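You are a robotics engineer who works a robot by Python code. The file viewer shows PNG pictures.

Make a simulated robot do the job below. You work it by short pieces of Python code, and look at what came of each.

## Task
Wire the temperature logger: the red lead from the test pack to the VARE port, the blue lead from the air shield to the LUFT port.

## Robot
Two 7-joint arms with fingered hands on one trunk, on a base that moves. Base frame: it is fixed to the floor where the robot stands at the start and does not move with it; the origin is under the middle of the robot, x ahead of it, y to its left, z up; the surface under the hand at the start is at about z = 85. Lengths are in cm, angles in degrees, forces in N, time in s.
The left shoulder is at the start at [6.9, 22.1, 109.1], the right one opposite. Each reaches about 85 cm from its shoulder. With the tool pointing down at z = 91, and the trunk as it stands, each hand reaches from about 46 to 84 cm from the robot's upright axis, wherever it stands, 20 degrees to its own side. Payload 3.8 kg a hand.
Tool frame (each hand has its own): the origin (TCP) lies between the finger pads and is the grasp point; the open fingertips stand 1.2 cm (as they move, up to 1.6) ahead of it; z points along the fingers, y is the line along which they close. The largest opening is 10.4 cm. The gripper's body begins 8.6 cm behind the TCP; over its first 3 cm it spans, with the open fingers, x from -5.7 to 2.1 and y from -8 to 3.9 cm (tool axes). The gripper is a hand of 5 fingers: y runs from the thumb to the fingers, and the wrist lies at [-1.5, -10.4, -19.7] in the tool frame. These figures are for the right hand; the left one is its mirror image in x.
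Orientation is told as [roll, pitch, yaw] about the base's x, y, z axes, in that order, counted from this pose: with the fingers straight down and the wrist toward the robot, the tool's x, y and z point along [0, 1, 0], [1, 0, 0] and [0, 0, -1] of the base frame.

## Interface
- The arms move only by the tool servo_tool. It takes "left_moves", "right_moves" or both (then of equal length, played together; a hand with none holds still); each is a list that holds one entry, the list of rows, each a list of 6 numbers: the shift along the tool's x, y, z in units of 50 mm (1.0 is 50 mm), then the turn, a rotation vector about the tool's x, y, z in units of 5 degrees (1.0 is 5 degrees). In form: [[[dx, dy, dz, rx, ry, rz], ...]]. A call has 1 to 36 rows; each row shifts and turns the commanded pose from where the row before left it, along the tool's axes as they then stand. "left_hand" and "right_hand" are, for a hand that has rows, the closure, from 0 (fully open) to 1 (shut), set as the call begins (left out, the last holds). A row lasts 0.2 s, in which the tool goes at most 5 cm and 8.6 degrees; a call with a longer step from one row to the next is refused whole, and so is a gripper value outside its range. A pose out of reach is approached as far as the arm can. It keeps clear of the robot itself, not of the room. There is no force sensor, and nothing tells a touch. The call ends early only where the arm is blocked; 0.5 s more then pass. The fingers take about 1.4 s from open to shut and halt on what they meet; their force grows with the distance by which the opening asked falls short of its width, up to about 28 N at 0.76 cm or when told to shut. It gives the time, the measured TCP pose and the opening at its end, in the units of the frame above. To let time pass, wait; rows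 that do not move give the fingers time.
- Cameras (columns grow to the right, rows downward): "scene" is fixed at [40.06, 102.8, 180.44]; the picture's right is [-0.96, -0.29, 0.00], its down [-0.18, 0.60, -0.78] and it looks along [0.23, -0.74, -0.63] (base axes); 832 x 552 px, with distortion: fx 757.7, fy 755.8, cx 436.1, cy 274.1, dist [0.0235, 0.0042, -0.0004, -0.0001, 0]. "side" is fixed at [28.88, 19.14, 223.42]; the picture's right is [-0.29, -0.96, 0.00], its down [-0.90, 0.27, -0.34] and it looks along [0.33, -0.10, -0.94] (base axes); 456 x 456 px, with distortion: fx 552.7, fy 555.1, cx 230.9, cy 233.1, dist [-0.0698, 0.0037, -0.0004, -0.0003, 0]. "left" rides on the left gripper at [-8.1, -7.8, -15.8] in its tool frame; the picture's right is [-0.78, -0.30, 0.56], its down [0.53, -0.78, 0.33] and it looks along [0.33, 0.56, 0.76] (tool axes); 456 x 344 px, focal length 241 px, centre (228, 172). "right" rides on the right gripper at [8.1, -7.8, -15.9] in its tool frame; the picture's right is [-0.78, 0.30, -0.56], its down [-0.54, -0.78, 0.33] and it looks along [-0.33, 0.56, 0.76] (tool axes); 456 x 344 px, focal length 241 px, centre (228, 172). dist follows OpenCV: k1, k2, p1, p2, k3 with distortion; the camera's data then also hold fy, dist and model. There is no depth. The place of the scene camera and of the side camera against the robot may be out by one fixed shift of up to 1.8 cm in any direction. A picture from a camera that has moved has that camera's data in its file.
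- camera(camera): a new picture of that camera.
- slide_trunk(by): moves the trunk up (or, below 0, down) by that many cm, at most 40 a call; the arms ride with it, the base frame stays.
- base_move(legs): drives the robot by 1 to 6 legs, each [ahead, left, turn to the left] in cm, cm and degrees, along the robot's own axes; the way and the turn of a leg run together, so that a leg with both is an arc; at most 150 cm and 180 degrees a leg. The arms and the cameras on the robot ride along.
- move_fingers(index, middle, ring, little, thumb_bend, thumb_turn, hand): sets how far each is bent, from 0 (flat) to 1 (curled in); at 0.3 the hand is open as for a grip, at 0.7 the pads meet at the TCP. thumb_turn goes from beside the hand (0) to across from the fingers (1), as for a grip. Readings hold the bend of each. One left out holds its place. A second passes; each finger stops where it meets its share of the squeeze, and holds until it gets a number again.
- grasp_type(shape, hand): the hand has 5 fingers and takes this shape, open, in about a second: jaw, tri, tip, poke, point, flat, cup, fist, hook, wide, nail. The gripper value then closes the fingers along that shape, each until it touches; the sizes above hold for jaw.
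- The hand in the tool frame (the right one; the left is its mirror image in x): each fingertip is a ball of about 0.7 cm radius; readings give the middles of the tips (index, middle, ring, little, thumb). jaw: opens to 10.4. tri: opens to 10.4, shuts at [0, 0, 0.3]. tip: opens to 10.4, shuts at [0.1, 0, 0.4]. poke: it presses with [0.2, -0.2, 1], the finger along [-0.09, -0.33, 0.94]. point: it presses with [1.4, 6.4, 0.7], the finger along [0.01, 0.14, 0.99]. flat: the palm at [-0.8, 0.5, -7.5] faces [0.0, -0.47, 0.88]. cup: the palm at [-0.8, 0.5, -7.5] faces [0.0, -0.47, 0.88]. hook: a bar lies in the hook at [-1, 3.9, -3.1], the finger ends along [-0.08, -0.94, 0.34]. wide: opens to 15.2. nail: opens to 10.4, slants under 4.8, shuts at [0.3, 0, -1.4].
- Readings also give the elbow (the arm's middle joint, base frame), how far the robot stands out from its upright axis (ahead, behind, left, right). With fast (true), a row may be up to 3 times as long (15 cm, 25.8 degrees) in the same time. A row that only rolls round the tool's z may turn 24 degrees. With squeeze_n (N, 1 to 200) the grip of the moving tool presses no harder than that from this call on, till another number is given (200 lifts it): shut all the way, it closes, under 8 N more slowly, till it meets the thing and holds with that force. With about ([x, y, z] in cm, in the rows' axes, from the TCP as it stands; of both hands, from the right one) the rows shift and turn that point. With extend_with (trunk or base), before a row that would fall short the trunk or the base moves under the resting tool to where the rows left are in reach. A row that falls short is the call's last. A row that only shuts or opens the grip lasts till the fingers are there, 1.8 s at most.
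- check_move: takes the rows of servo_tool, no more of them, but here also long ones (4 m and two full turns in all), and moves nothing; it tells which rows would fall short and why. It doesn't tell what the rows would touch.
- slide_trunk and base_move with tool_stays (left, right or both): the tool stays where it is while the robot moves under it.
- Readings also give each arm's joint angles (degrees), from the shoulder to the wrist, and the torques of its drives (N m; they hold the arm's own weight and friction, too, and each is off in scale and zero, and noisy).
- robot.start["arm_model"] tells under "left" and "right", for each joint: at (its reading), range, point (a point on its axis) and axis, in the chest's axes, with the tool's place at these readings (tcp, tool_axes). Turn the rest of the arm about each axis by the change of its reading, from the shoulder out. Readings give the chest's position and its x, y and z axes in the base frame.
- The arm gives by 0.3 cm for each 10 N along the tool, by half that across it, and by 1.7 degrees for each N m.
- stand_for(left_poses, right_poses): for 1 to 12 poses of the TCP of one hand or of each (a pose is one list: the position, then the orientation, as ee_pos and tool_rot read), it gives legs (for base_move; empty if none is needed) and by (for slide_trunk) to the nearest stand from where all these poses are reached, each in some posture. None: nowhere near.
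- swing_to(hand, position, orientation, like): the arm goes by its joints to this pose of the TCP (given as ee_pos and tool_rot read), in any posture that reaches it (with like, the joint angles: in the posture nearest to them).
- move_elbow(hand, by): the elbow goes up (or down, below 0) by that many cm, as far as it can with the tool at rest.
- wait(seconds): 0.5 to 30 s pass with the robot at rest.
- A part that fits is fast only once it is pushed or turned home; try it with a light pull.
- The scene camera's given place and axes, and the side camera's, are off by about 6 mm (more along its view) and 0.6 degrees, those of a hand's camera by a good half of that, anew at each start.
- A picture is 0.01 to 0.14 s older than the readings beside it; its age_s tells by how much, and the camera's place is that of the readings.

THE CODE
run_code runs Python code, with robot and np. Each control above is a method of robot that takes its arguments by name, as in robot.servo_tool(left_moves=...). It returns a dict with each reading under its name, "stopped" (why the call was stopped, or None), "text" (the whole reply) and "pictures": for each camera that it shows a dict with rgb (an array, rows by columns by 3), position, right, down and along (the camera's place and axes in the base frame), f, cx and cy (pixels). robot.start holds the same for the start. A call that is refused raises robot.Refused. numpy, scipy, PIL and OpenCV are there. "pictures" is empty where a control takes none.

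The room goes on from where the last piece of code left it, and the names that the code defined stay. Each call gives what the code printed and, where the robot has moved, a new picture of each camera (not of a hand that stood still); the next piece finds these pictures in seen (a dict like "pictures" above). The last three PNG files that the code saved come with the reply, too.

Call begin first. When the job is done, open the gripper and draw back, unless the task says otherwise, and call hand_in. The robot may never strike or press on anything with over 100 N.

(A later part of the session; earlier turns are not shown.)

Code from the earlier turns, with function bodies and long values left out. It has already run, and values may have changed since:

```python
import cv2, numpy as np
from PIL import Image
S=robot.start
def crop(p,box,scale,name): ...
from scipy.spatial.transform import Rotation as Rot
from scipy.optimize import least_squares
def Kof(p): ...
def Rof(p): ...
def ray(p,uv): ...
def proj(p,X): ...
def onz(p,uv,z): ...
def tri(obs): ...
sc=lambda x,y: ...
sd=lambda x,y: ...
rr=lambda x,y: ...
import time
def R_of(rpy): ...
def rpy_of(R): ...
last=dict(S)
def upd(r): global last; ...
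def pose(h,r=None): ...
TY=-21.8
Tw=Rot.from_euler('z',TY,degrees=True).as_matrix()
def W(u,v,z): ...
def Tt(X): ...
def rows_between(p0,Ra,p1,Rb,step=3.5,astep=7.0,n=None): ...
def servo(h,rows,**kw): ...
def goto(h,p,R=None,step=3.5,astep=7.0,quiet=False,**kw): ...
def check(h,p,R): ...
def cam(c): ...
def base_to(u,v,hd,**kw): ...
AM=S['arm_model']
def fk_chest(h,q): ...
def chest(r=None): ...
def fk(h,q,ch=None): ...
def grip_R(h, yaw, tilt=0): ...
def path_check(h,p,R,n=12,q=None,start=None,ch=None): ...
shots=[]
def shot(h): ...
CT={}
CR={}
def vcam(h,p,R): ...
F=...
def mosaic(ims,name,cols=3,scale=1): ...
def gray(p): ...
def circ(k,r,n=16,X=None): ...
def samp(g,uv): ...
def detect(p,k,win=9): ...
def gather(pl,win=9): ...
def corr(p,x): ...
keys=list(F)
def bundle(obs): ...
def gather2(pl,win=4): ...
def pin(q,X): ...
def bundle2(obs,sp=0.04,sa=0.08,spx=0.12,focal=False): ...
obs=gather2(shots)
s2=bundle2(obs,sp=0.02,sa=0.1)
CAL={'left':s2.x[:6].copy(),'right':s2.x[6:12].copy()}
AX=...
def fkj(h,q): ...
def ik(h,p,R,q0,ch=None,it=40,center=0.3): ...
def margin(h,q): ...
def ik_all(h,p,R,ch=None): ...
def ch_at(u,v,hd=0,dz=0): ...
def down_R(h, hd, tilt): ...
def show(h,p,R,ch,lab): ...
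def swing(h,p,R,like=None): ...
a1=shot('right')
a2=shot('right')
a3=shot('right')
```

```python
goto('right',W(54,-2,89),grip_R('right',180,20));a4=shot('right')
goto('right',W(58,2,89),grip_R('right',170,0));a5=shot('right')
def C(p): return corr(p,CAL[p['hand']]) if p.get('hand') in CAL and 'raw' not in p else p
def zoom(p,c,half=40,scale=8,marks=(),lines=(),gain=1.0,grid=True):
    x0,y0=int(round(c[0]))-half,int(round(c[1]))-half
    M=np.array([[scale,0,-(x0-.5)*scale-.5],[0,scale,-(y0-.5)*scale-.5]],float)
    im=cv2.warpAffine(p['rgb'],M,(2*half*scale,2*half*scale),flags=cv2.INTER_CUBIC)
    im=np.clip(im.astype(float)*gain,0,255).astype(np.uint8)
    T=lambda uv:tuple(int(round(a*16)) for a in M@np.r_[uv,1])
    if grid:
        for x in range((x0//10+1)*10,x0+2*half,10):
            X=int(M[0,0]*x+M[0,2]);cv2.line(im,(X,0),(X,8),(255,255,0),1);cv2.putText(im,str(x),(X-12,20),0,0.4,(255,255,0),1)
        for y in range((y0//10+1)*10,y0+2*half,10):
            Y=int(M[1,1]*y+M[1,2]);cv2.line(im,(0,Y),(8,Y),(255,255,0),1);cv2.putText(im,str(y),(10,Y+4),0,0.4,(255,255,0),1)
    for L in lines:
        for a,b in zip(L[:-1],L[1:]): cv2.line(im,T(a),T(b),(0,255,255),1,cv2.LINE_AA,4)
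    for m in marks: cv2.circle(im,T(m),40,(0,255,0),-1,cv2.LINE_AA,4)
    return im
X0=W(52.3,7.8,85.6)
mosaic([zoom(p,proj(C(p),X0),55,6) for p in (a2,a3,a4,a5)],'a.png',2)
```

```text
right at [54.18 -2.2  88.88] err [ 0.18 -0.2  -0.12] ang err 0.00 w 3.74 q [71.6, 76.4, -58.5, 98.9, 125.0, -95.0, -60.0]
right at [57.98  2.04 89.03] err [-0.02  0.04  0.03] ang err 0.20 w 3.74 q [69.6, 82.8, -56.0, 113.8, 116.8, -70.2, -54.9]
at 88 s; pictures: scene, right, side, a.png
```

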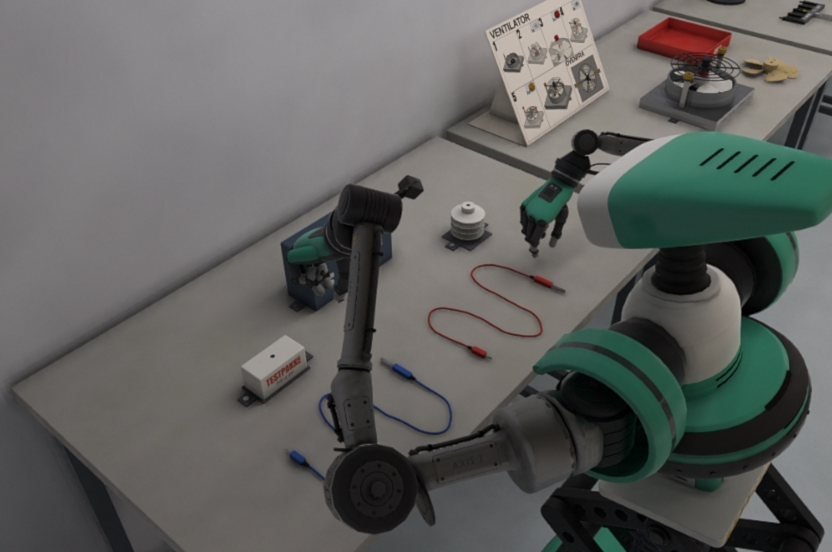

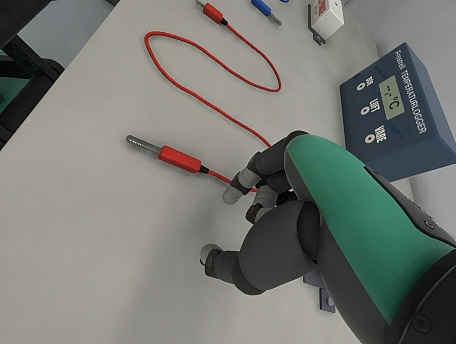

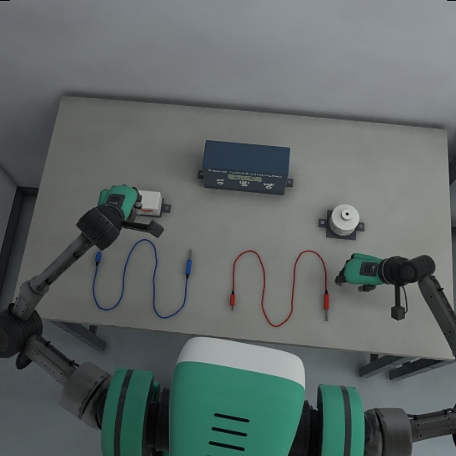

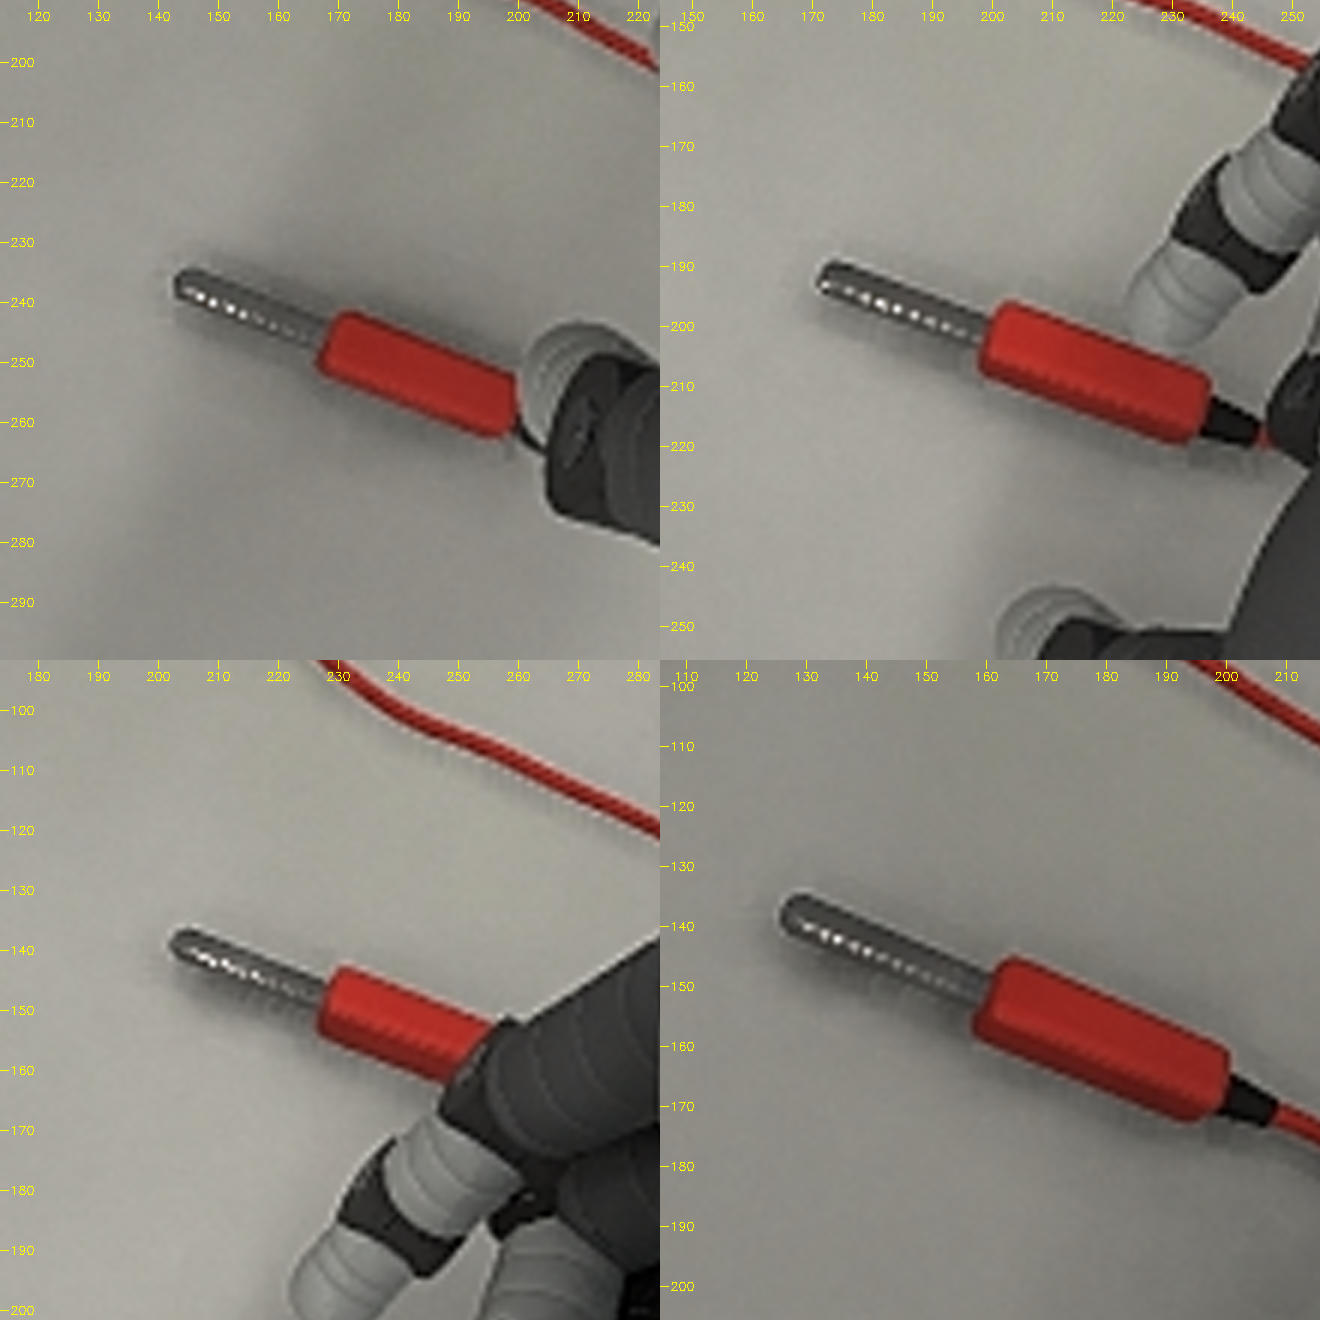

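```python
from scipy.spatial import ConvexHull
def pinv_(q,X):
    c=(X-q['position'])@Rof(q).T;return np.c_[q['cx']+q['f']*c[:,0]/c[:,2],q['cy']+q['f']*c[:,1]/c[:,2]]
def body_pts(L,w,hz,r):
    out=[];a=np.linspace(0,np.pi/2,5)
    for x,ins in [(0,.06),(-.06,0),(-L+.06,0),(-L,.06)]:
        for sy in(-1,1):
            for sz in(-1,1): out.append(np.c_[np.full(5,x),sy*(w-r+(r-ins)*np.cos(a)),sz*(hz-r+(r-ins)*np.sin(a))])
    return np.vstack(out)
def pin_pts(Lp,rp):
    a=np.arange(20)*np.pi/10;out=[np.c_[np.zeros(20),rp*np.cos(a),rp*np.sin(a)]]
    for t in np.radians([0,25,50,75,89]): out.append(np.c_[np.full(20,Lp-rp*.8+rp*.8*np.sin(t)),rp*np.cos(t)*np.cos(a),rp*np.cos(t)*np.sin(a)])
    return np.vstack(out)
def hulls(q,o,R,dim):
    L,w,hz,r,Lp,rp=dim
    return [ConvexHull(pinv_(q,o+X@R.T)) for X in (body_pts(L,w,hz,r),pin_pts(Lp,rp))]
def sdist(H,uv): return (uv@H.equations[:,:2].T+H.equations[:,2]).max(1)
def outline(H): V=H.points[H.vertices];return np.vstack([V,V[:1]])
def resample(H,st=1.0):
    V=outline(H);d=np.r_[0,np.cumsum(np.linalg.norm(np.diff(V,axis=0),axis=1))];t=np.arange(0,d[-1],st)
    uv=np.c_[np.interp(t,d,V[:,0]),np.interp(t,d,V[:,1])]
    return uv,H.equations[(uv@H.equations[:,:2].T+H.equations[:,2]).argmax(1),:2]
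def colness(p,col):
    a=p['rgb'].astype(float)
    return a[...,0]-(a[...,1]+a[...,2])/2 if col=='red' else a[...,2]-a[...,0]
def edges(q,o,R,dim,col,win):
    Hb,Hp=hulls(q,o,R,dim);out=[];t=np.arange(-win,win+.01,.25);cn=colness(q,col);g=gray(q);G=q['rgb'][...,1 if col=='red' else 0].astype(float)
    for j,(H,O) in enumerate([(Hb,Hp),(Hp,Hb)]):
        uv,n=resample(H);k=sdist(O,uv)>1.5;uv,n=uv[k],n[k]
        at=lambda im,dt:samp(im,uv[:,None]+n[:,None]*(t+dt)[None,:,None])
        im=G if j==0 else g
        d=at(im,.5)-at(im,-.5)
        if j==0: d=d*(at(cn,-2)>25)*(at(cn,2.5)<18)
        else: d=d*(np.abs(at(cn,-1))<20)*(np.abs(at(cn,2))<20)*(at(g,2)<at(g,4)+25)*(at(g,2)>at(g,4)-25)
        i=d.argmax(1);m=d.max(1);ok=(m>(10 if q['hand']=='right' else 5))&(i>0)&(i<len(t)-1)
        w=np.clip(d-0.6*m[:,None],0,None)*(np.abs(np.arange(len(t))[None]-i[:,None])<6);ts=(w*t).sum(1)/(w.sum(1)+1e-9)
        out.append((uv+n*ts[:,None])[ok])
    return out
def fit(views,o,R,dim,col,free=(),wins=(3,2,1.5,1.2),prior=None,verbose=True):
    dim=np.array(dim,float);free=list(free);oa,Ra=o.copy(),R.copy()
    for win in wins:
        E=[edges(q,o,R,dim,col,win) for q in views]
        def un(x):
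            d=dim.copy();d[free]+=x[6:];return o+x[:3],R@cv2.Rodrigues(np.radians(x[3:6]))[0],d
        def f(x):
            o2,R2,d=un(x);r=[]
            for q,e in zip(views,E):
                for H,uv in zip(hulls(q,o2,R2,d),e):
                    if len(uv): r.append(sdist(H,uv))
            r.append(x*np.r_[[.3]*3,.1,.02,.02,[1]*len(free)])
            if prior: r.append(prior(o2,R2,d))
            return np.concatenate(r)
        s=least_squares(f,np.zeros(6+len(free)),loss='soft_l1',f_scale=0.3,x_scale=np.r_[[.1]*3,3,3,3,[.05]*len(free)],max_nfev=25)
        o,R,dim=un(s.x)
    if verbose: print('fit med|res| %.2f'%np.median(np.abs(s.fun)),[[len(a) for a in e] for e in E])
    return o,R,dim,E
def showfit(views,o,R,dim,E=None,name='a.png',half=45,scale=7,cols=2,extra=None):
    ims=[]
    for i,q in enumerate(views):
        L=[outline(H) for H in hulls(q,o,R,dim)]+(extra(q) if extra else [])
        ims.append(zoom(q,pinv_(q,o[None])[0],half,scale,marks=np.vstack(E[i]) if E else (),lines=L,gain=1.5 if q['hand']=='left' else 1.1))
    mosaic(ims,name,cols)
def flat_R(yaw): return Tw@Rot.from_euler('z',yaw,degrees=True).as_matrix()
V=[C(p) for p in (a1,a2,a3,a5)]
tipc,e=tri([(V[1],(145.5,237)),(V[2],(174,192)),(V[3],(129,138.3)),(C(a4),(205,139)),(V[0],(46.5,316.5))]);print(Tt(tipc),e)
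rear,e=tri([(V[2],(243.5,217.5)),(V[3],(207,171)),(V[0],(104,274))]);print(Tt(rear),e)
d=(tipc-rear)/np.linalg.norm(tipc-rear);yaw=np.degrees(np.arctan2(*Tt(d)[1::-1]));print(yaw)
o,R,dim,E=fit(V,tipc-d*2.8,flat_R(yaw),[4.0,.6,.55,.25,3.0,.3],'red',free=[0,1,2,3,4,5])
print(Tt(o),Tt(R.T),dim);showfit(V,o,R,dim,E)
```

```text
[49.54  7.55 85.62] [[-0.2, -0.3], [0.3, 0.6], [1.2, 0.8], [-0.0, -0.3], [-1.0, 0.7]]
[57.15  7.91 85.66] [[-0.1, 0.4], [0.7, 0.1], [-0.6, 0.1]]
-177.3010853625673
fit med|res| 0.16 [[73, 57], [75, 54], [84, 61], [90, 71]]
[52.26  7.66 85.71] [[-1.   -0.05  0.01]
 [ 0.05 -1.   -0.  ]
 [ 0.01 -0.    1.  ]] [3.88 0.59 0.68 0.42 3.08 0.32]
at 88 s; pictures: a.png
```

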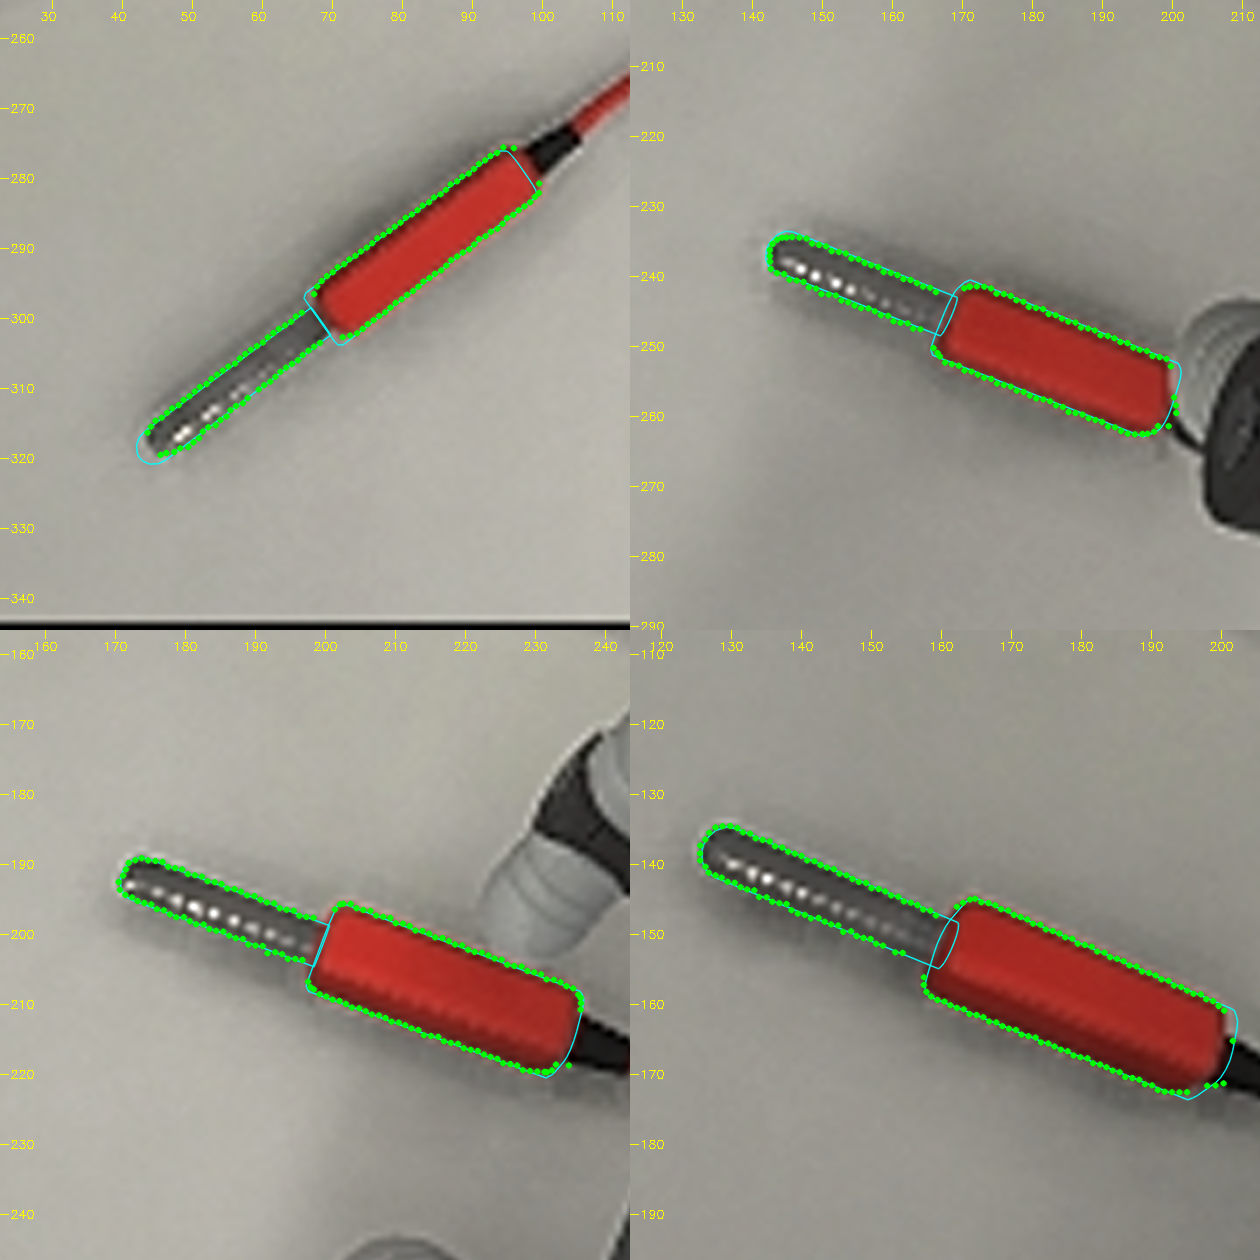

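```python
DIM_PROBE=[3.85,.6,.6,.3,3.05,.31];probe_o,probe_R=o.copy(),R.copy()
for h in['left','right']:
    A=np.array([p['Rt'].T@(p['position']-p['tcp']) for p in shots if p['hand']==h]);CT[h]=A.mean(0)
    M=Rot.from_matrix([Rof(p)@p['Rt'] for p in shots if p['hand']==h]);CR[h]=M.mean().as_matrix()
    print(h,CT[h],A.std(0),np.degrees((M*M.mean().inv()).as_rotvec()).std(0))
def vcam(h,p,R):
    Rc=CR[h]@R.T
    return corr(dict(position=p+R@CT[h],right=Rc[0],down=Rc[1],along=Rc[2],f=240.9,cx=228.,cy=172.,hand=h),CAL[h])
def tool_from(p):
    p=p.get('raw',p);h=p['hand'];U,_,Vt=np.linalg.svd(Rof(p).T@CR[h]);R=U@Vt
    return p['position']-R@CT[h],R
q=vcam('right',np.zeros(3),np.eye(3));ft=np.array(last['right_fingertips']);print(ft)
cs=[pinv_(q,X+0.7*(np.outer(np.cos(np.linspace(0,6.3,30)),q['right'])+np.outer(np.sin(np.linspace(0,6.3,30)),q['down']))) for X in ft]
Image.fromarray(zoom(a5,(235,215),65,7,lines=cs,gain=1.3)).save('a.png')
HS=np.array([[0,1.3,.35,.8],[0,-1.3,.35,.8],[.3,2.7,-1.5,1.1],[.8,4,-4,1.2],[1,2.8,-7.3,1.6],[-1.5,2.8,-7.3,1.6],[-4.2,2,-7.5,1.6],[-1,2.5,-3.8,1.2],[-4.2,2.2,-4.6,1.2],[0,-3,-2,1.4],[0,-4.5,-5,2.1],[0,-4.5,-8,2.2],[-1.6,-1,-10,4],[-1.5,-4.5,-13,4],[-1.5,-7.5,-16,4],[-1.5,-10.4,-19.7,5.2],[8.1,-7.8,-16.5,2.6],[4.5,-7.8,-16.5,1.5]])
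def spheres(h,p,R,q=None,ch=None):
    A=HS.copy()
    if h=='left':A[:,0]*=-1
    A[:,:3]=p+A[:,:3]@R.T
    if q is not None:
        c,Cc=ch or chest();ps=fkj(h,np.array(q,float))[3]@Cc.T+c
        A=np.r_[A,[np.r_[ps[5],5.0]],[np.r_[ps[4]+(ps[5]-ps[4])*t,4] for t in(0,.33,.66)],[np.r_[ps[3],7]],[np.r_[(ps[2]+ps[3])/2,6]]]
    return A
BOXES={'table':((43,-90,80),(108,87,85.05)),'logger':((83,20.5,85),(90.7,42.2,97.6)),'pack':((73.8,53.8,85),(78.8,63,90.45)),'shield':((72.6,1,85),(79.2,7.6,92.85)),'wall':((108,-90,0),(150,150,300))}
def clear(A):
    X=Tt(A[:,:3]);return {k:round(float((np.linalg.norm(np.maximum(np.maximum(np.array(a)-X,X-np.array(b)),0),axis=1)-A[:,3]).min()),1) for k,(a,b) in BOXES.items()}
def gap(A,B): return float((np.linalg.norm(A[:,None,:3]-B[None,:,:3],axis=2)-A[:,None,3]-B[None,:,3]).min())
def occl(cpos,X,A):
    d=X-cpos;L=np.linalg.norm(d);d=d/L;t=np.clip((A[:,:3]-cpos)@d,0,L);return float((np.linalg.norm(A[:,:3]-cpos-np.outer(t,d),axis=1)-A[:,3]).min())
def find_view(h,X,dirn,dist,other,n=1500,ch=None,q0=None,minclear=3.5,seed=0,top=4):
    rs=np.random.RandomState(seed);dirn=np.array(dirn,float);dirn/=np.linalg.norm(dirn);cpos=X+dirn*dist;out=[];q0=np.array(last[h+'_joint angles'] if q0 is None else q0,float)
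    for i in range(n):
        uv=rs.uniform([70,55],[386,290]);vc=np.r_[(uv-[228,172])/241,1];vt=CR[h].T@vc/np.linalg.norm(vc)
        R=(Rot.from_rotvec(-dirn*rs.uniform(-np.pi,np.pi))*Rot.align_vectors([-dirn],[vt])[0]).as_matrix();p=cpos-R@CT[h]
        A=spheres(h,p,R)
        if min(clear(A).values())<minclear or gap(A,other)<4 or occl(cpos,X,A[:-2])<2.5: continue
        q,e=ik(h,p,R,q0,ch,it=25)
        if e>0.1: continue
        A=spheres(h,p,R,q,ch)
        if min(clear(A).values())<minclear or gap(A,other)<4: continue
        out.append((min(margin(h,q),25)+min(abs(q[5]),25)*.5-0.1*np.abs(q-q0).max()+min(gap(A,other),10),p,R,q,uv,clear(A),gap(A,other)))
        if len(out)>60:break
    out.sort(key=lambda a:-a[0])
    for a in out[:top]: print(round(a[0]),Tt(a[1]),rpy_of(Tw.T@a[2]).round(),a[3].round(),a[4].round(),a[5],round(a[6],1))
    return out
pg=W(54.5,7.8,86);Rg=grip_R('right',182.7,30);oth=spheres('right',pg,Rg,ik('right',pg,Rg,last['right_joint angles'])[0])
print(clear(oth))
t0=time.time();vw=find_view('left',pg,W(0.1,1,0.35),25,oth);print(time.time()-t0)
```

```text
left [ -8.13  -7.69 -15.78] [0.06 0.07 0.1 ] [0.11 0.08 0.11]
right [  8.17  -7.86 -15.81] [0.09 0.11 0.1 ] [0.11 0.1  0.09]
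[[ 0.05  2.48  0.42]
 [-0.89 -0.37 -4.67]
 [-2.48 -0.75 -5.51]
 [-3.57 -0.92 -6.21]
 [-0.01 -2.55  0.24]]
{'table': -0.2, 'logger': 21.8, 'pack': 43.7, 'shield': 6.5, 'wall': 36.7}
30 [ 54.91  13.05 100.36] [  88.   10. -157.] [ 98.  38. -94. 115. -13.  25.  -2.] [367. 107.] {'table': 6.6, 'logger': 22.3, 'pack': 21.8, 'shield': 18.2, 'wall': 46.4} 5.4
29 [52.12 13.1  98.82] [  85.   14. -166.] [ 97.  37. -92. 115. -24.  34.   5.] [372. 148.] {'table': 6.7, 'logger': 22.3, 'pack': 21.7, 'shield': 19.7, 'wall': 46.4} 5.3
29 [53.94 12.81 99.14] [  81.    5. -163.] [ 110.   34. -106.  112.    4.   32.   -8.] [371. 146.] {'table': 6.7, 'logger': 21.0, 'pack': 22.6, 'shield': 18.1, 'wall': 45.0} 4.6
29 [55.54 12.66 99.25] [  82.    6. -158.] [ 112.   34. -108.  112.   11.   27.  -13.] [359. 127.] {'table': 6.7, 'logger': 21.2, 'pack': 23.0, 'shield': 17.0, 'wall': 45.3} 4.1
3.1122567653656006
at 88 s; pictures: a.png
```

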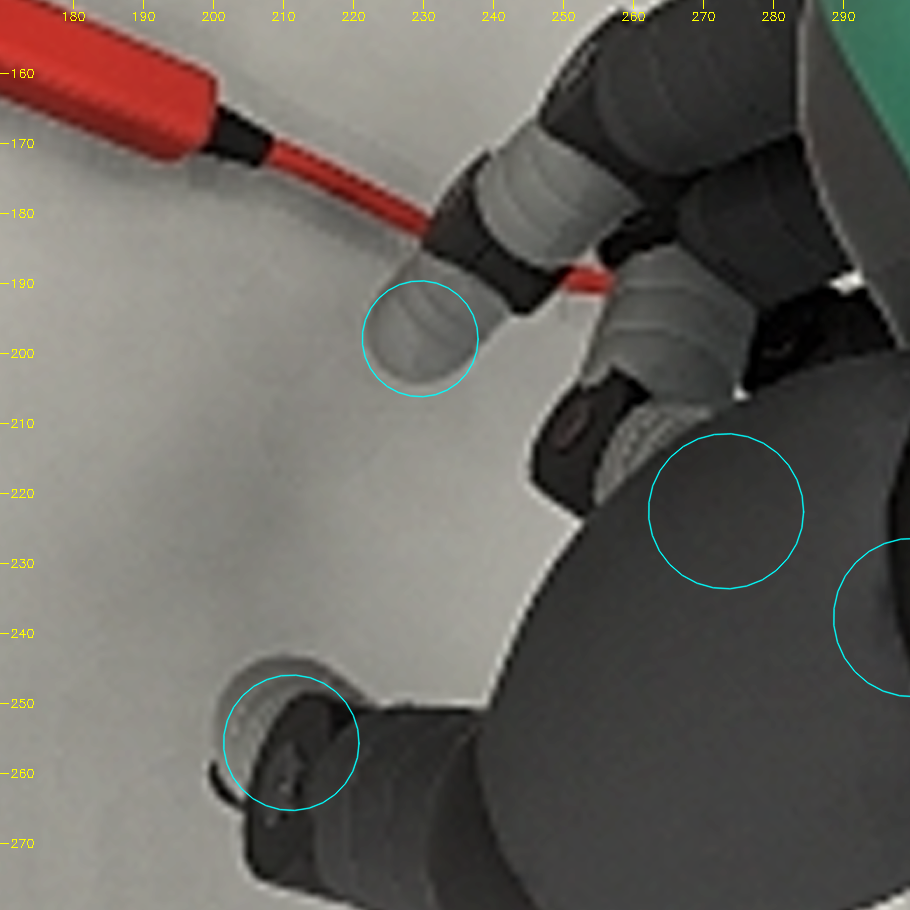

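```python
ZT=85.05
PC=np.array([0.04,0,0.33])
def est(h):
    p=shot(h);a,Ra=tool_from(p);b,Rb=p['tcp'],p['Rt']
    return p,a,Ra
def rel(h,dp,dR=None,step=1.0,astep=4,cur=None,about=None,**kw):
    # shift by world vector dp, turn by world rotation dR (about world point 'about' if given)
    p0,Ra=cur or pose(h);dp=np.array(dp,float);Rb=Ra if dR is None else dR@Ra
    p1=p0+dp if about is None or dR is None else about+dR@(p0-about)+dp
    return servo(h,rows_between(p0,Ra,p1,Rb,step,astep),**kw)
def move_exact(h,p,R,step=1.5,**kw):
    s_,a,Ra=est(h);rel(h,p-a,R@Ra.T,step=step,cur=(a,Ra),**kw);s_,a,Ra=est(h)
    print(h,'cam-pose',Tt(a),'err',Tt(a-p),'ang',np.degrees(Rot.from_matrix(Ra@R.T).as_rotvec())@Tw,'ee err',Tt(pose(h)[0]-p));return s_
def grasp_pose(h,o,R,back,tilt,zc):
    yaw=np.degrees(np.arctan2(*Tt(R[:,0])[1::-1]));Rg=grip_R(h,yaw,tilt);X=o-R[:,0]*back;X[2]=zc
    pc=PC*([1,1,1] if h=='right' else [-1,1,1])
    return X-Rg@pc,Rg
pg,Rg=grasp_pose('right',probe_o,probe_R,1.8,35,ZT+0.82)
goto('right',pg+[0,0,5],Rg,right_hand=0.68)
b1=move_exact('right',pg+[0,0,2.5],Rg)
oth=spheres('right',pg,Rg,last['right_joint angles'])
vw=find_view('left',pg,W(0.0,1,0.3),31,oth)
```

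```text
right at [54.19  7.71 91.12] err [-0.09 -0.06  0.  ] ang err 0.29 w 3.29 q [77.3, 58.8, -62.1, 95.1, 127.6, -100.5, -40.4]
right cam-pose [54.17  7.79 88.72] err [-0.11  0.03  0.11] ang [-0.26  0.22  0.41] ee err [-0.18  0.12  0.05]
35 [67.08 23.16 92.55] [  35.  -34. -103.] [ 72.  45. -68. 109. 114. -24. -74.] [355.  65.] {'table': 5.7, 'logger': 13.7, 'pack': 14.2, 'shield': 14.6, 'wall': 38.6} 10.3
34 [66.1  22.9  90.26] [  52.   11. -119.] [ 83.  40. -76. 116.  71. -45. -66.] [183.  56.] {'table': 3.9, 'logger': 15.2, 'pack': 20.8, 'shield': 14.8, 'wall': 40.2} 7.4
34 [66.59 22.54 94.4 ] [  48.  -27. -113.] [ 75.  46. -70. 112. 111. -23. -81.] [340.  58.] {'table': 7.6, 'logger': 15.0, 'pack': 16.2, 'shield': 14.4, 'wall': 40.0} 9.6
34 [66.45 22.87 91.36] [  60.   22. -119.] [ 87.  40. -81. 120.  58. -46. -65.] [154.  58.] {'table': 4.6, 'logger': 14.9, 'pack': 22.2, 'shield': 14.7, 'wall': 39.9} 7.6
at 90 s; pictures: scene, right, side
```

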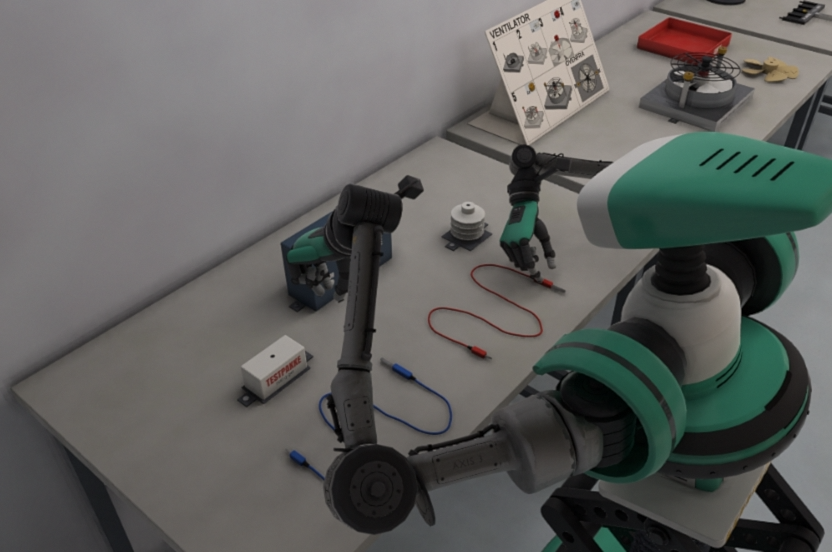

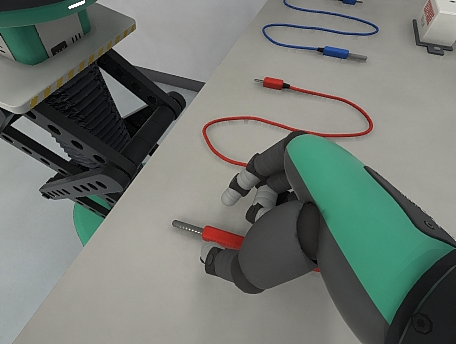

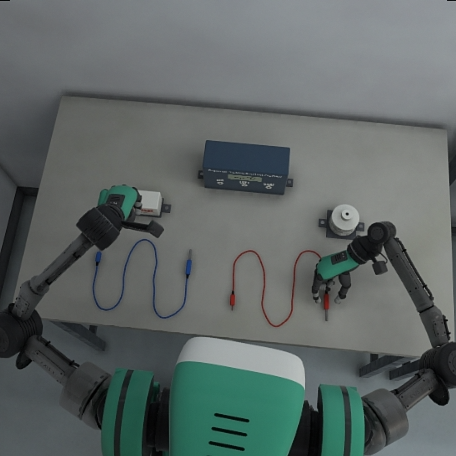

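```python
def other_sph(h):
    o_='left' if h=='right' else 'right';return spheres(o_,*pose(o_),last[o_+'_joint angles'])
def sim(h,wps,n=8,q=None,start=None,ch=None,oth=None):
    p0,Ra=start or pose(h);q=np.array(last[h+'_joint angles'] if q is None else q,float);oth=other_sph(h) if oth is None else oth
    for p,R in wps:
        rv=Rot.from_matrix(Ra.T@R).as_rotvec();worst=0;cl={};g=99;m=99;s6=99
        for i in range(1,n+1):
            pi,Ri=p0+(p-p0)*i/n,Ra@Rot.from_rotvec(rv*i/n).as_matrix();q,e=ik(h,pi,Ri,q,ch,it=15,center=0.1);worst=max(worst,e)
            A=spheres(h,pi,Ri,q,ch);g=min(g,gap(A,oth));m=min(m,margin(h,q));s6=min(s6,abs(q[5]))
            for k,v in clear(A).items(): cl[k]=min(cl.get(k,99),v)
        print('  sim',Tt(p),'ikerr %.2f margin %.0f |q6| %.0f gap %.1f'%(worst,m,s6,g),cl,q.round());p0,Ra=p,R
    return q
def rows_wps(h,wps,step=3.5,astep=7,start=None):
    p0,Ra=start or pose(h);rows=[]
    for p,R in wps: rows+=rows_between(p0,Ra,p,R,step,astep);p0,Ra=p,R
    return rows
def chk(h,wps):
    t=robot.check_move(**{h+'_moves':[rows_wps(h,wps,10,15)]})['text'];print('  check:',t.split('\n')[0]);return t
pv,Rv=vw[2][1]+[0,0,1],vw[2][2]
wps=[(W(66,36,106),Tw@R_of((25,-15,-70))),(pv,Rv)]
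sim('left',wps);chk('left',wps)
```

```text
sim [ 66.  36. 106.] ikerr 0.00 margin 19 |q6| 60 gap 23.8 {'table': 15.6, 'logger': 17.6, 'pack': 19.5, 'shield': 29.6, 'wall': 38.8} [ 92.  57. -56. 123.  80. -60.  -7.]
  sim [66.59 22.54 95.4 ] ikerr 0.00 margin 20 |q6| 30 gap 9.2 {'table': 4.8, 'logger': 15.0, 'pack': 16.8, 'shield': 14.5, 'wall': 39.1} [ 66.  43. -59. 112. 101. -30. -75.]
  check: every row is in reach
at 90 s; pictures: scene, side
```

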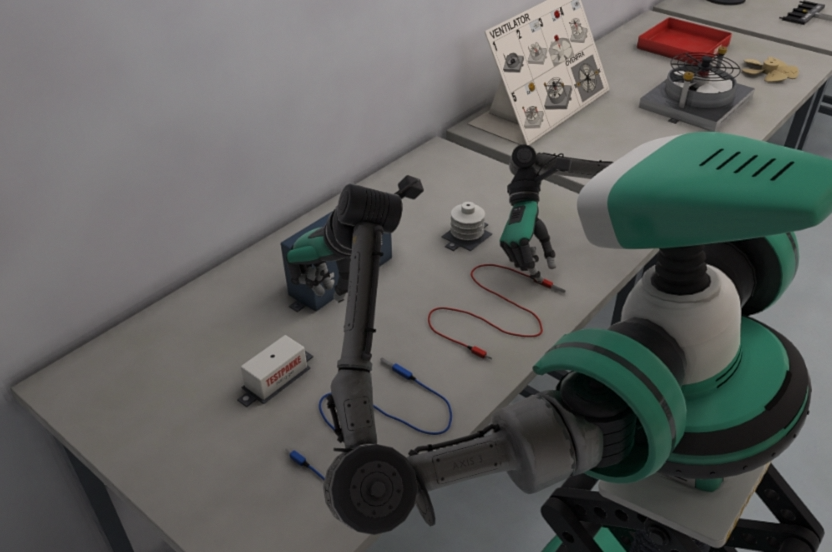

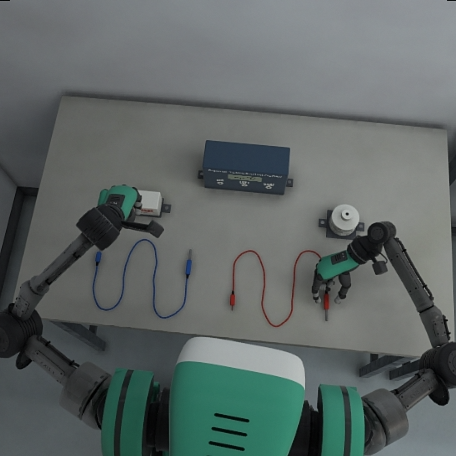

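```python
upd(robot.grasp_type(shape='tip',hand='left'))
goto('left',*wps[0],left_hand=0.68)
goto('left',pv+[0,0,2],Rv)
print(last['left_elbow'],clear(spheres('left',*pose('left'),last['left_joint angles'])))
l1=shot('left');b1=shot('right')
mosaic([zoom(l1,proj(C(l1),pg+[0,0,3]),55,6,gain=1.6,lines=[outline(H) for H in hulls(C(l1),probe_o,probe_R,DIM_PROBE)]),zoom(b1,(215,225),55,6,gain=1.2,lines=[outline(H) for H in hulls(C(b1),probe_o,probe_R,DIM_PROBE)])],'a.png',2)
```

```text
left at [ 66.54  35.73 106.24] err [ 0.54 -0.27  0.24] ang err 0.38 w 3.02 q [84.4, 52.5, -48.1, 122.3, 76.2, -65.0, -9.0]
left at [66.81 22.64 97.09] err [ 0.22  0.1  -0.31] ang err 0.50 w 3.02 q [62.4, 40.0, -51.4, 112.5, 95.8, -35.5, -70.8]
[63.87, 47.51, 95.23] {'table': 3.3, 'logger': 14.8, 'pack': 17.7, 'shield': 14.9, 'wall': 39.8}
at 96 s; pictures: scene, left, side, a.png
```

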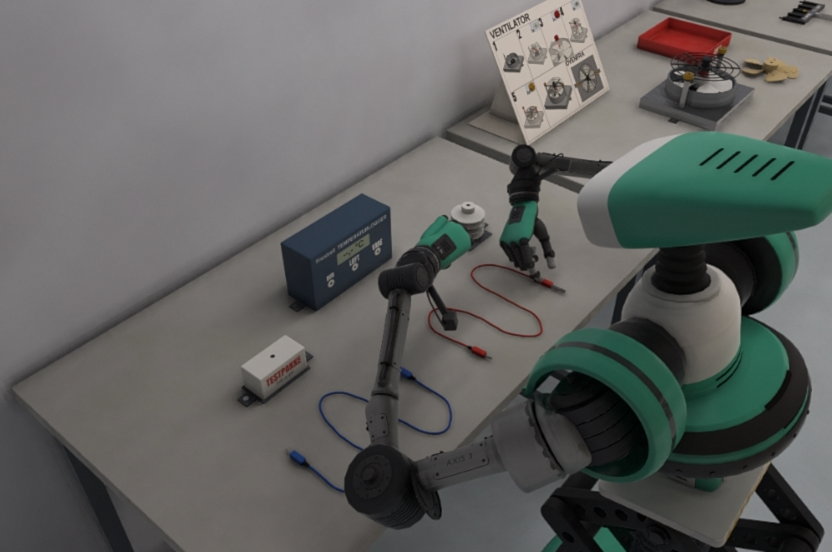

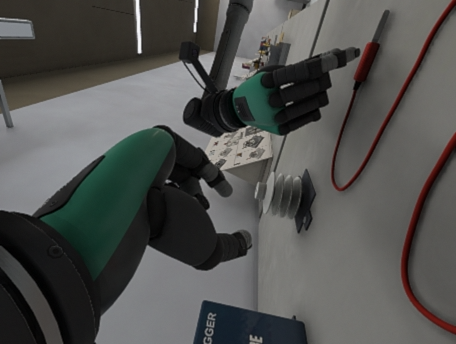

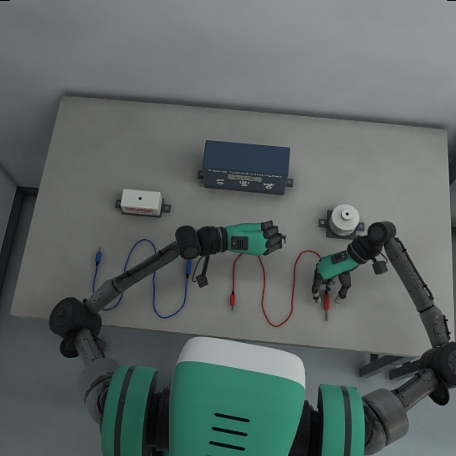

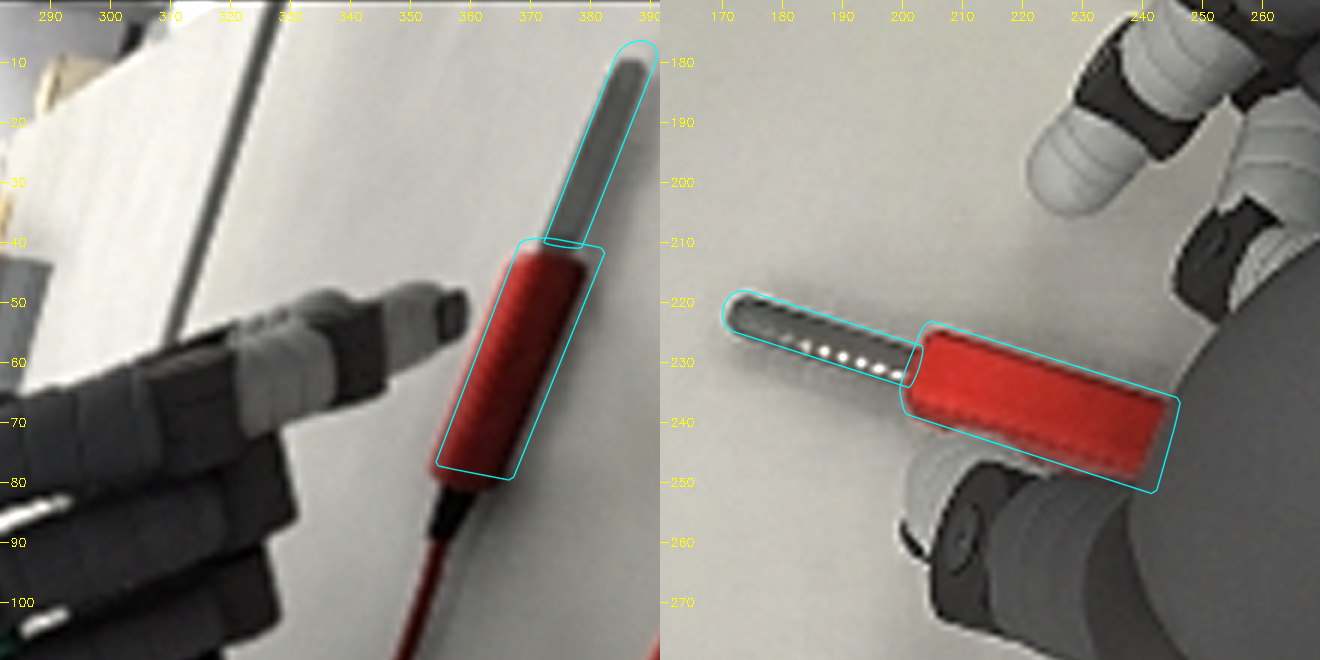

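```python
upd(robot.move_elbow(hand='left',by=7));print(last['left_elbow'],last['left_joint angles'])
def shifted(q,d):
    q=dict(q);q['cx']+=d[0];q['cy']+=d[1];return q
l1=shot('left')
for q,d0 in [(C(l1),(-0.7,1.5)),(C(b1),(0,0)),(C(a5),(0,0)),(C(a3),(0,0)),(C(a1),(0,0))]:
    q=shifted(q,d0)
    o,R,dim,E=fit([q],probe_o,probe_R,[3.7,.6,.5,.25,3.0,.3],'red',free=[0,1,2,4,5],prior=lambda o2,R2,d:np.r_[(o2-probe_o)*10,R2[2,:2]*300],verbose=False)
    print(Tt(o),dim,'view elev',np.degrees(np.arcsin((q['position']-o)[2]/np.linalg.norm(q['position']-o))))
V=[C(p) for p in (a3,a5,b1,l1)]
o,R,dim,E=fit(V,probe_o,probe_R,[3.7,.6,.5,.25,3.0,.3],'red',free=[0,1,2,3,4,5],prior=lambda o2,R2,d:R2[2,:2]*1000)
print(Tt(o),Tt(R.T),dim);showfit(V,o,R,dim,None,half=50,scale=6)
```

```text
[65.85, 49.31, 103.0] [83.4, 47.6, -75.7, 112.2, 116.8, -21.0, -80.9]
[52.37  7.68 85.71] [3.79 0.24 0.63 0.25 3.   0.28] view elev 21.41111950732554
[52.32  7.64 85.69] [3.55 0.56 0.42 0.25 3.   0.31] view elev 67.59454654747562
[52.23  7.66 85.7 ] [3.74 0.55 0.61 0.25 3.07 0.31] view elev 58.200348693893496
[52.27  7.67 85.71] [3.83 0.55 0.64 0.25 3.08 0.32] view elev 64.53586764800406
[52.41  7.69 85.71] [3.95 0.46 1.87 0.25 3.06 0.33] view elev 84.90832989759934
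fit med|res| 0.21 [[76, 60], [88, 73], [69, 57], [59, 57]]
[52.25  7.64 85.72] [[-1.   -0.05 -0.  ]
 [ 0.05 -1.   -0.  ]
 [-0.   -0.    1.  ]] [3.64 0.52 0.46 0.   3.08 0.31]
at 97 s; pictures: scene, side, a.png
```

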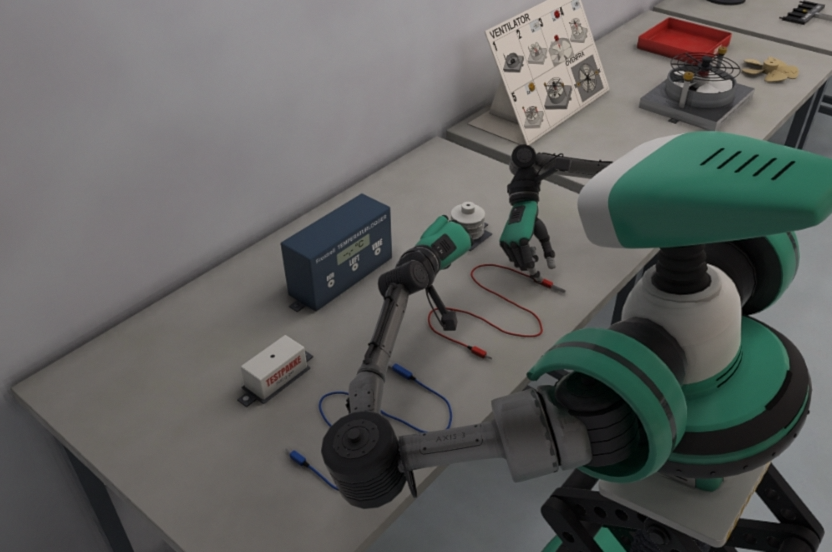

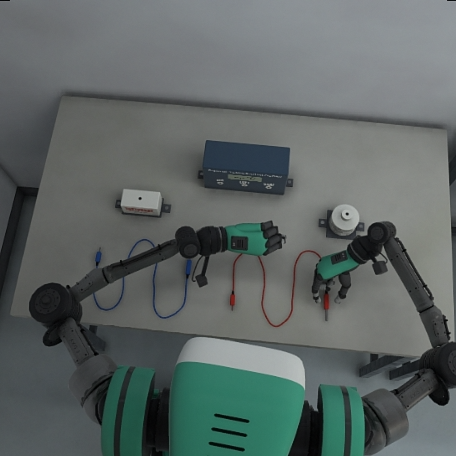

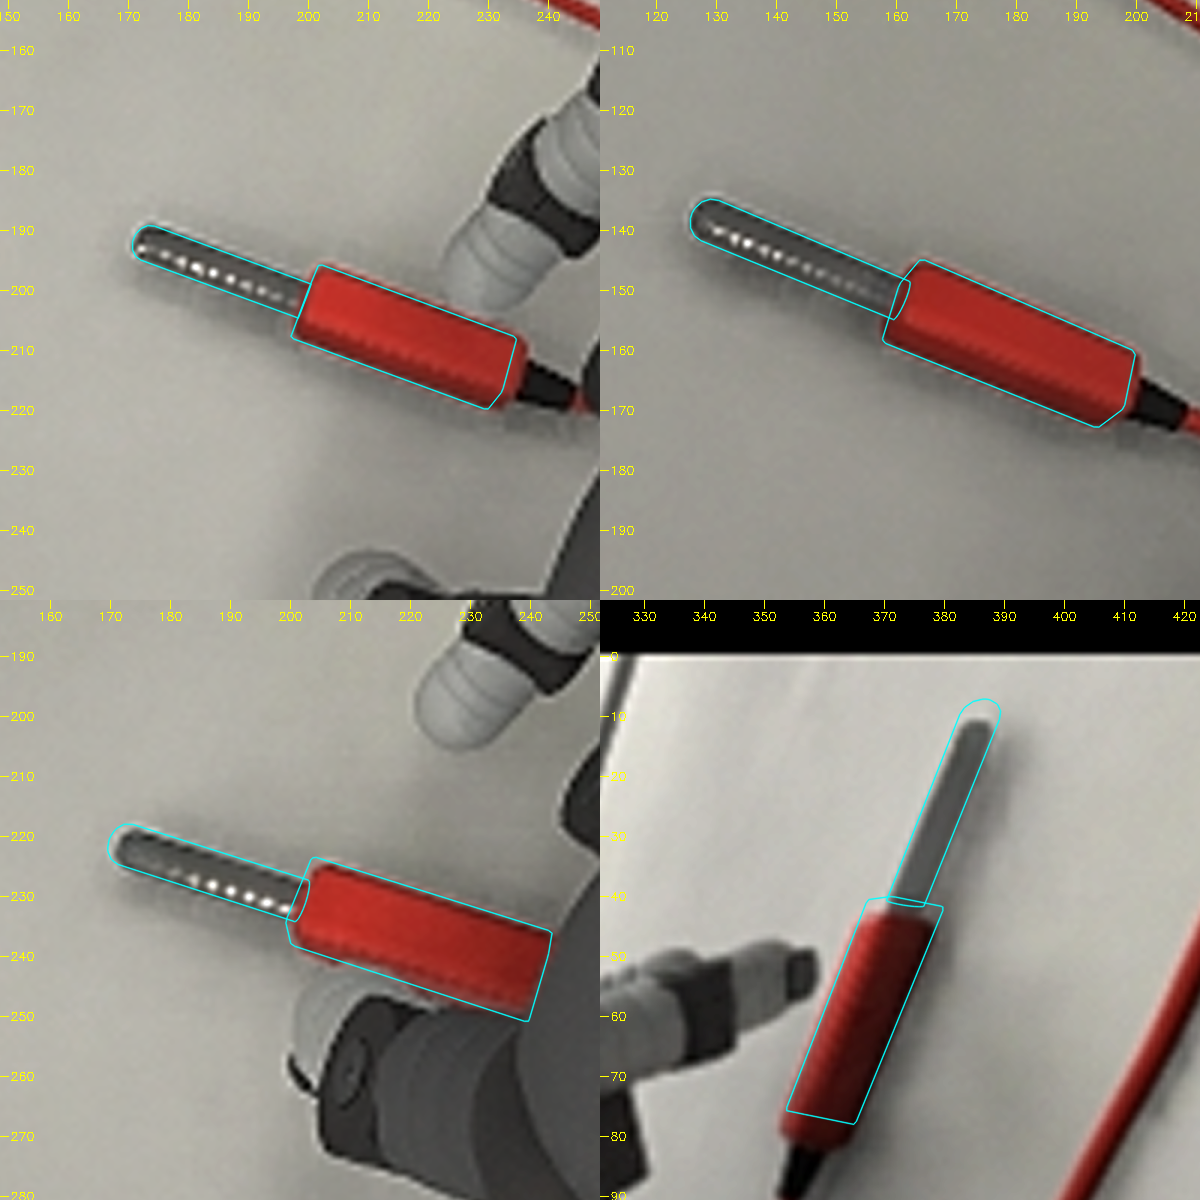

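```python
DIM_PROBE=[3.75,.55,.52,.15,3.05,.31];probe_o,probe_R=o.copy(),R.copy()
def jac_force(h,dtau,q=None):
    q=np.array(last[h+'_joint angles'] if q is None else q,float);c,Cc=chest();_,_,J,_=fkj(h,q)
    Jp=J[:3]/100; return -Tt(Cc@np.linalg.lstsq(Jp.T,dtau,rcond=None)[0])
def tau(h): return np.array(last[h+'_joint torques'])
pg,Rg=grasp_pose('right',probe_o+W(0.05,0,0),probe_R,1.8,35,85.87)
move_exact('right',pg+[0,0,0.9],Rg,step=0.7,right_hand=0.75)
t0_=tau('right')
for dz in [0.3,0.3,0.2,0.1]:
    rel('right',[0,0,-dz]);s_,a,Ra=est('right')
    print(Tt(a-pg),Tt(pose('right')[0]-pg),'F',jac_force('right',tau('right')-t0_),tau('right'),last['right_fingertips'][0],last['right_fingertips'][4],last['right_width'])
l1=shot('left');b1=s_
mosaic([zoom(l1,proj(C(l1),pg+[0,0,1]),45,7,gain=1.6),zoom(b1,(215,225),45,7,gain=1.2,lines=[outline(H) for H in hulls(C(b1),probe_o,probe_R,DIM_PROBE)])],'a.png',2)
```

```text
right cam-pose [54.33  7.65 87.15] err [ 0.01 -0.09  0.13] ang [-0.06  0.08 -0.02] ee err [ 0.03 -0.19  0.25]
[ 0.14 -0.16  0.63] [-0.02 -0.07  0.81] F [ 0.17 -0.24 -0.14] [11.58  3.68  7.    1.65  0.93  0.03 -0.12] [0.07, 1.91, 0.4] [-0.09, -2.2, 0.33] 2.55
[ 0.09 -0.13  0.58] [ 0.04 -0.03  0.57] F [ 0.16 -0.32 -0.  ] [11.55  3.58  6.95  1.58  0.91 -0.05 -0.1 ] [0.07, 1.91, 0.4] [-0.09, -2.2, 0.33] 2.55
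[ 0.03 -0.05  0.24] [-0.18 -0.14  0.31] F [ 1.28  1.08 -0.54] [11.47  4.49  6.84  1.99  0.91  0.05 -0.08] [0.07, 1.91, 0.4] [-0.09, -2.2, 0.33] 2.55
[ 0.04 -0.07  0.21] [-0.16 -0.15  0.27] F [0.82 0.12 0.08] [11.11  3.87  7.08  1.73  0.93 -0.07 -0.13] [0.07, 1.91, 0.4] [-0.09, -2.2, 0.33] 2.55
at 100 s; pictures: scene, right, side, a.png
```

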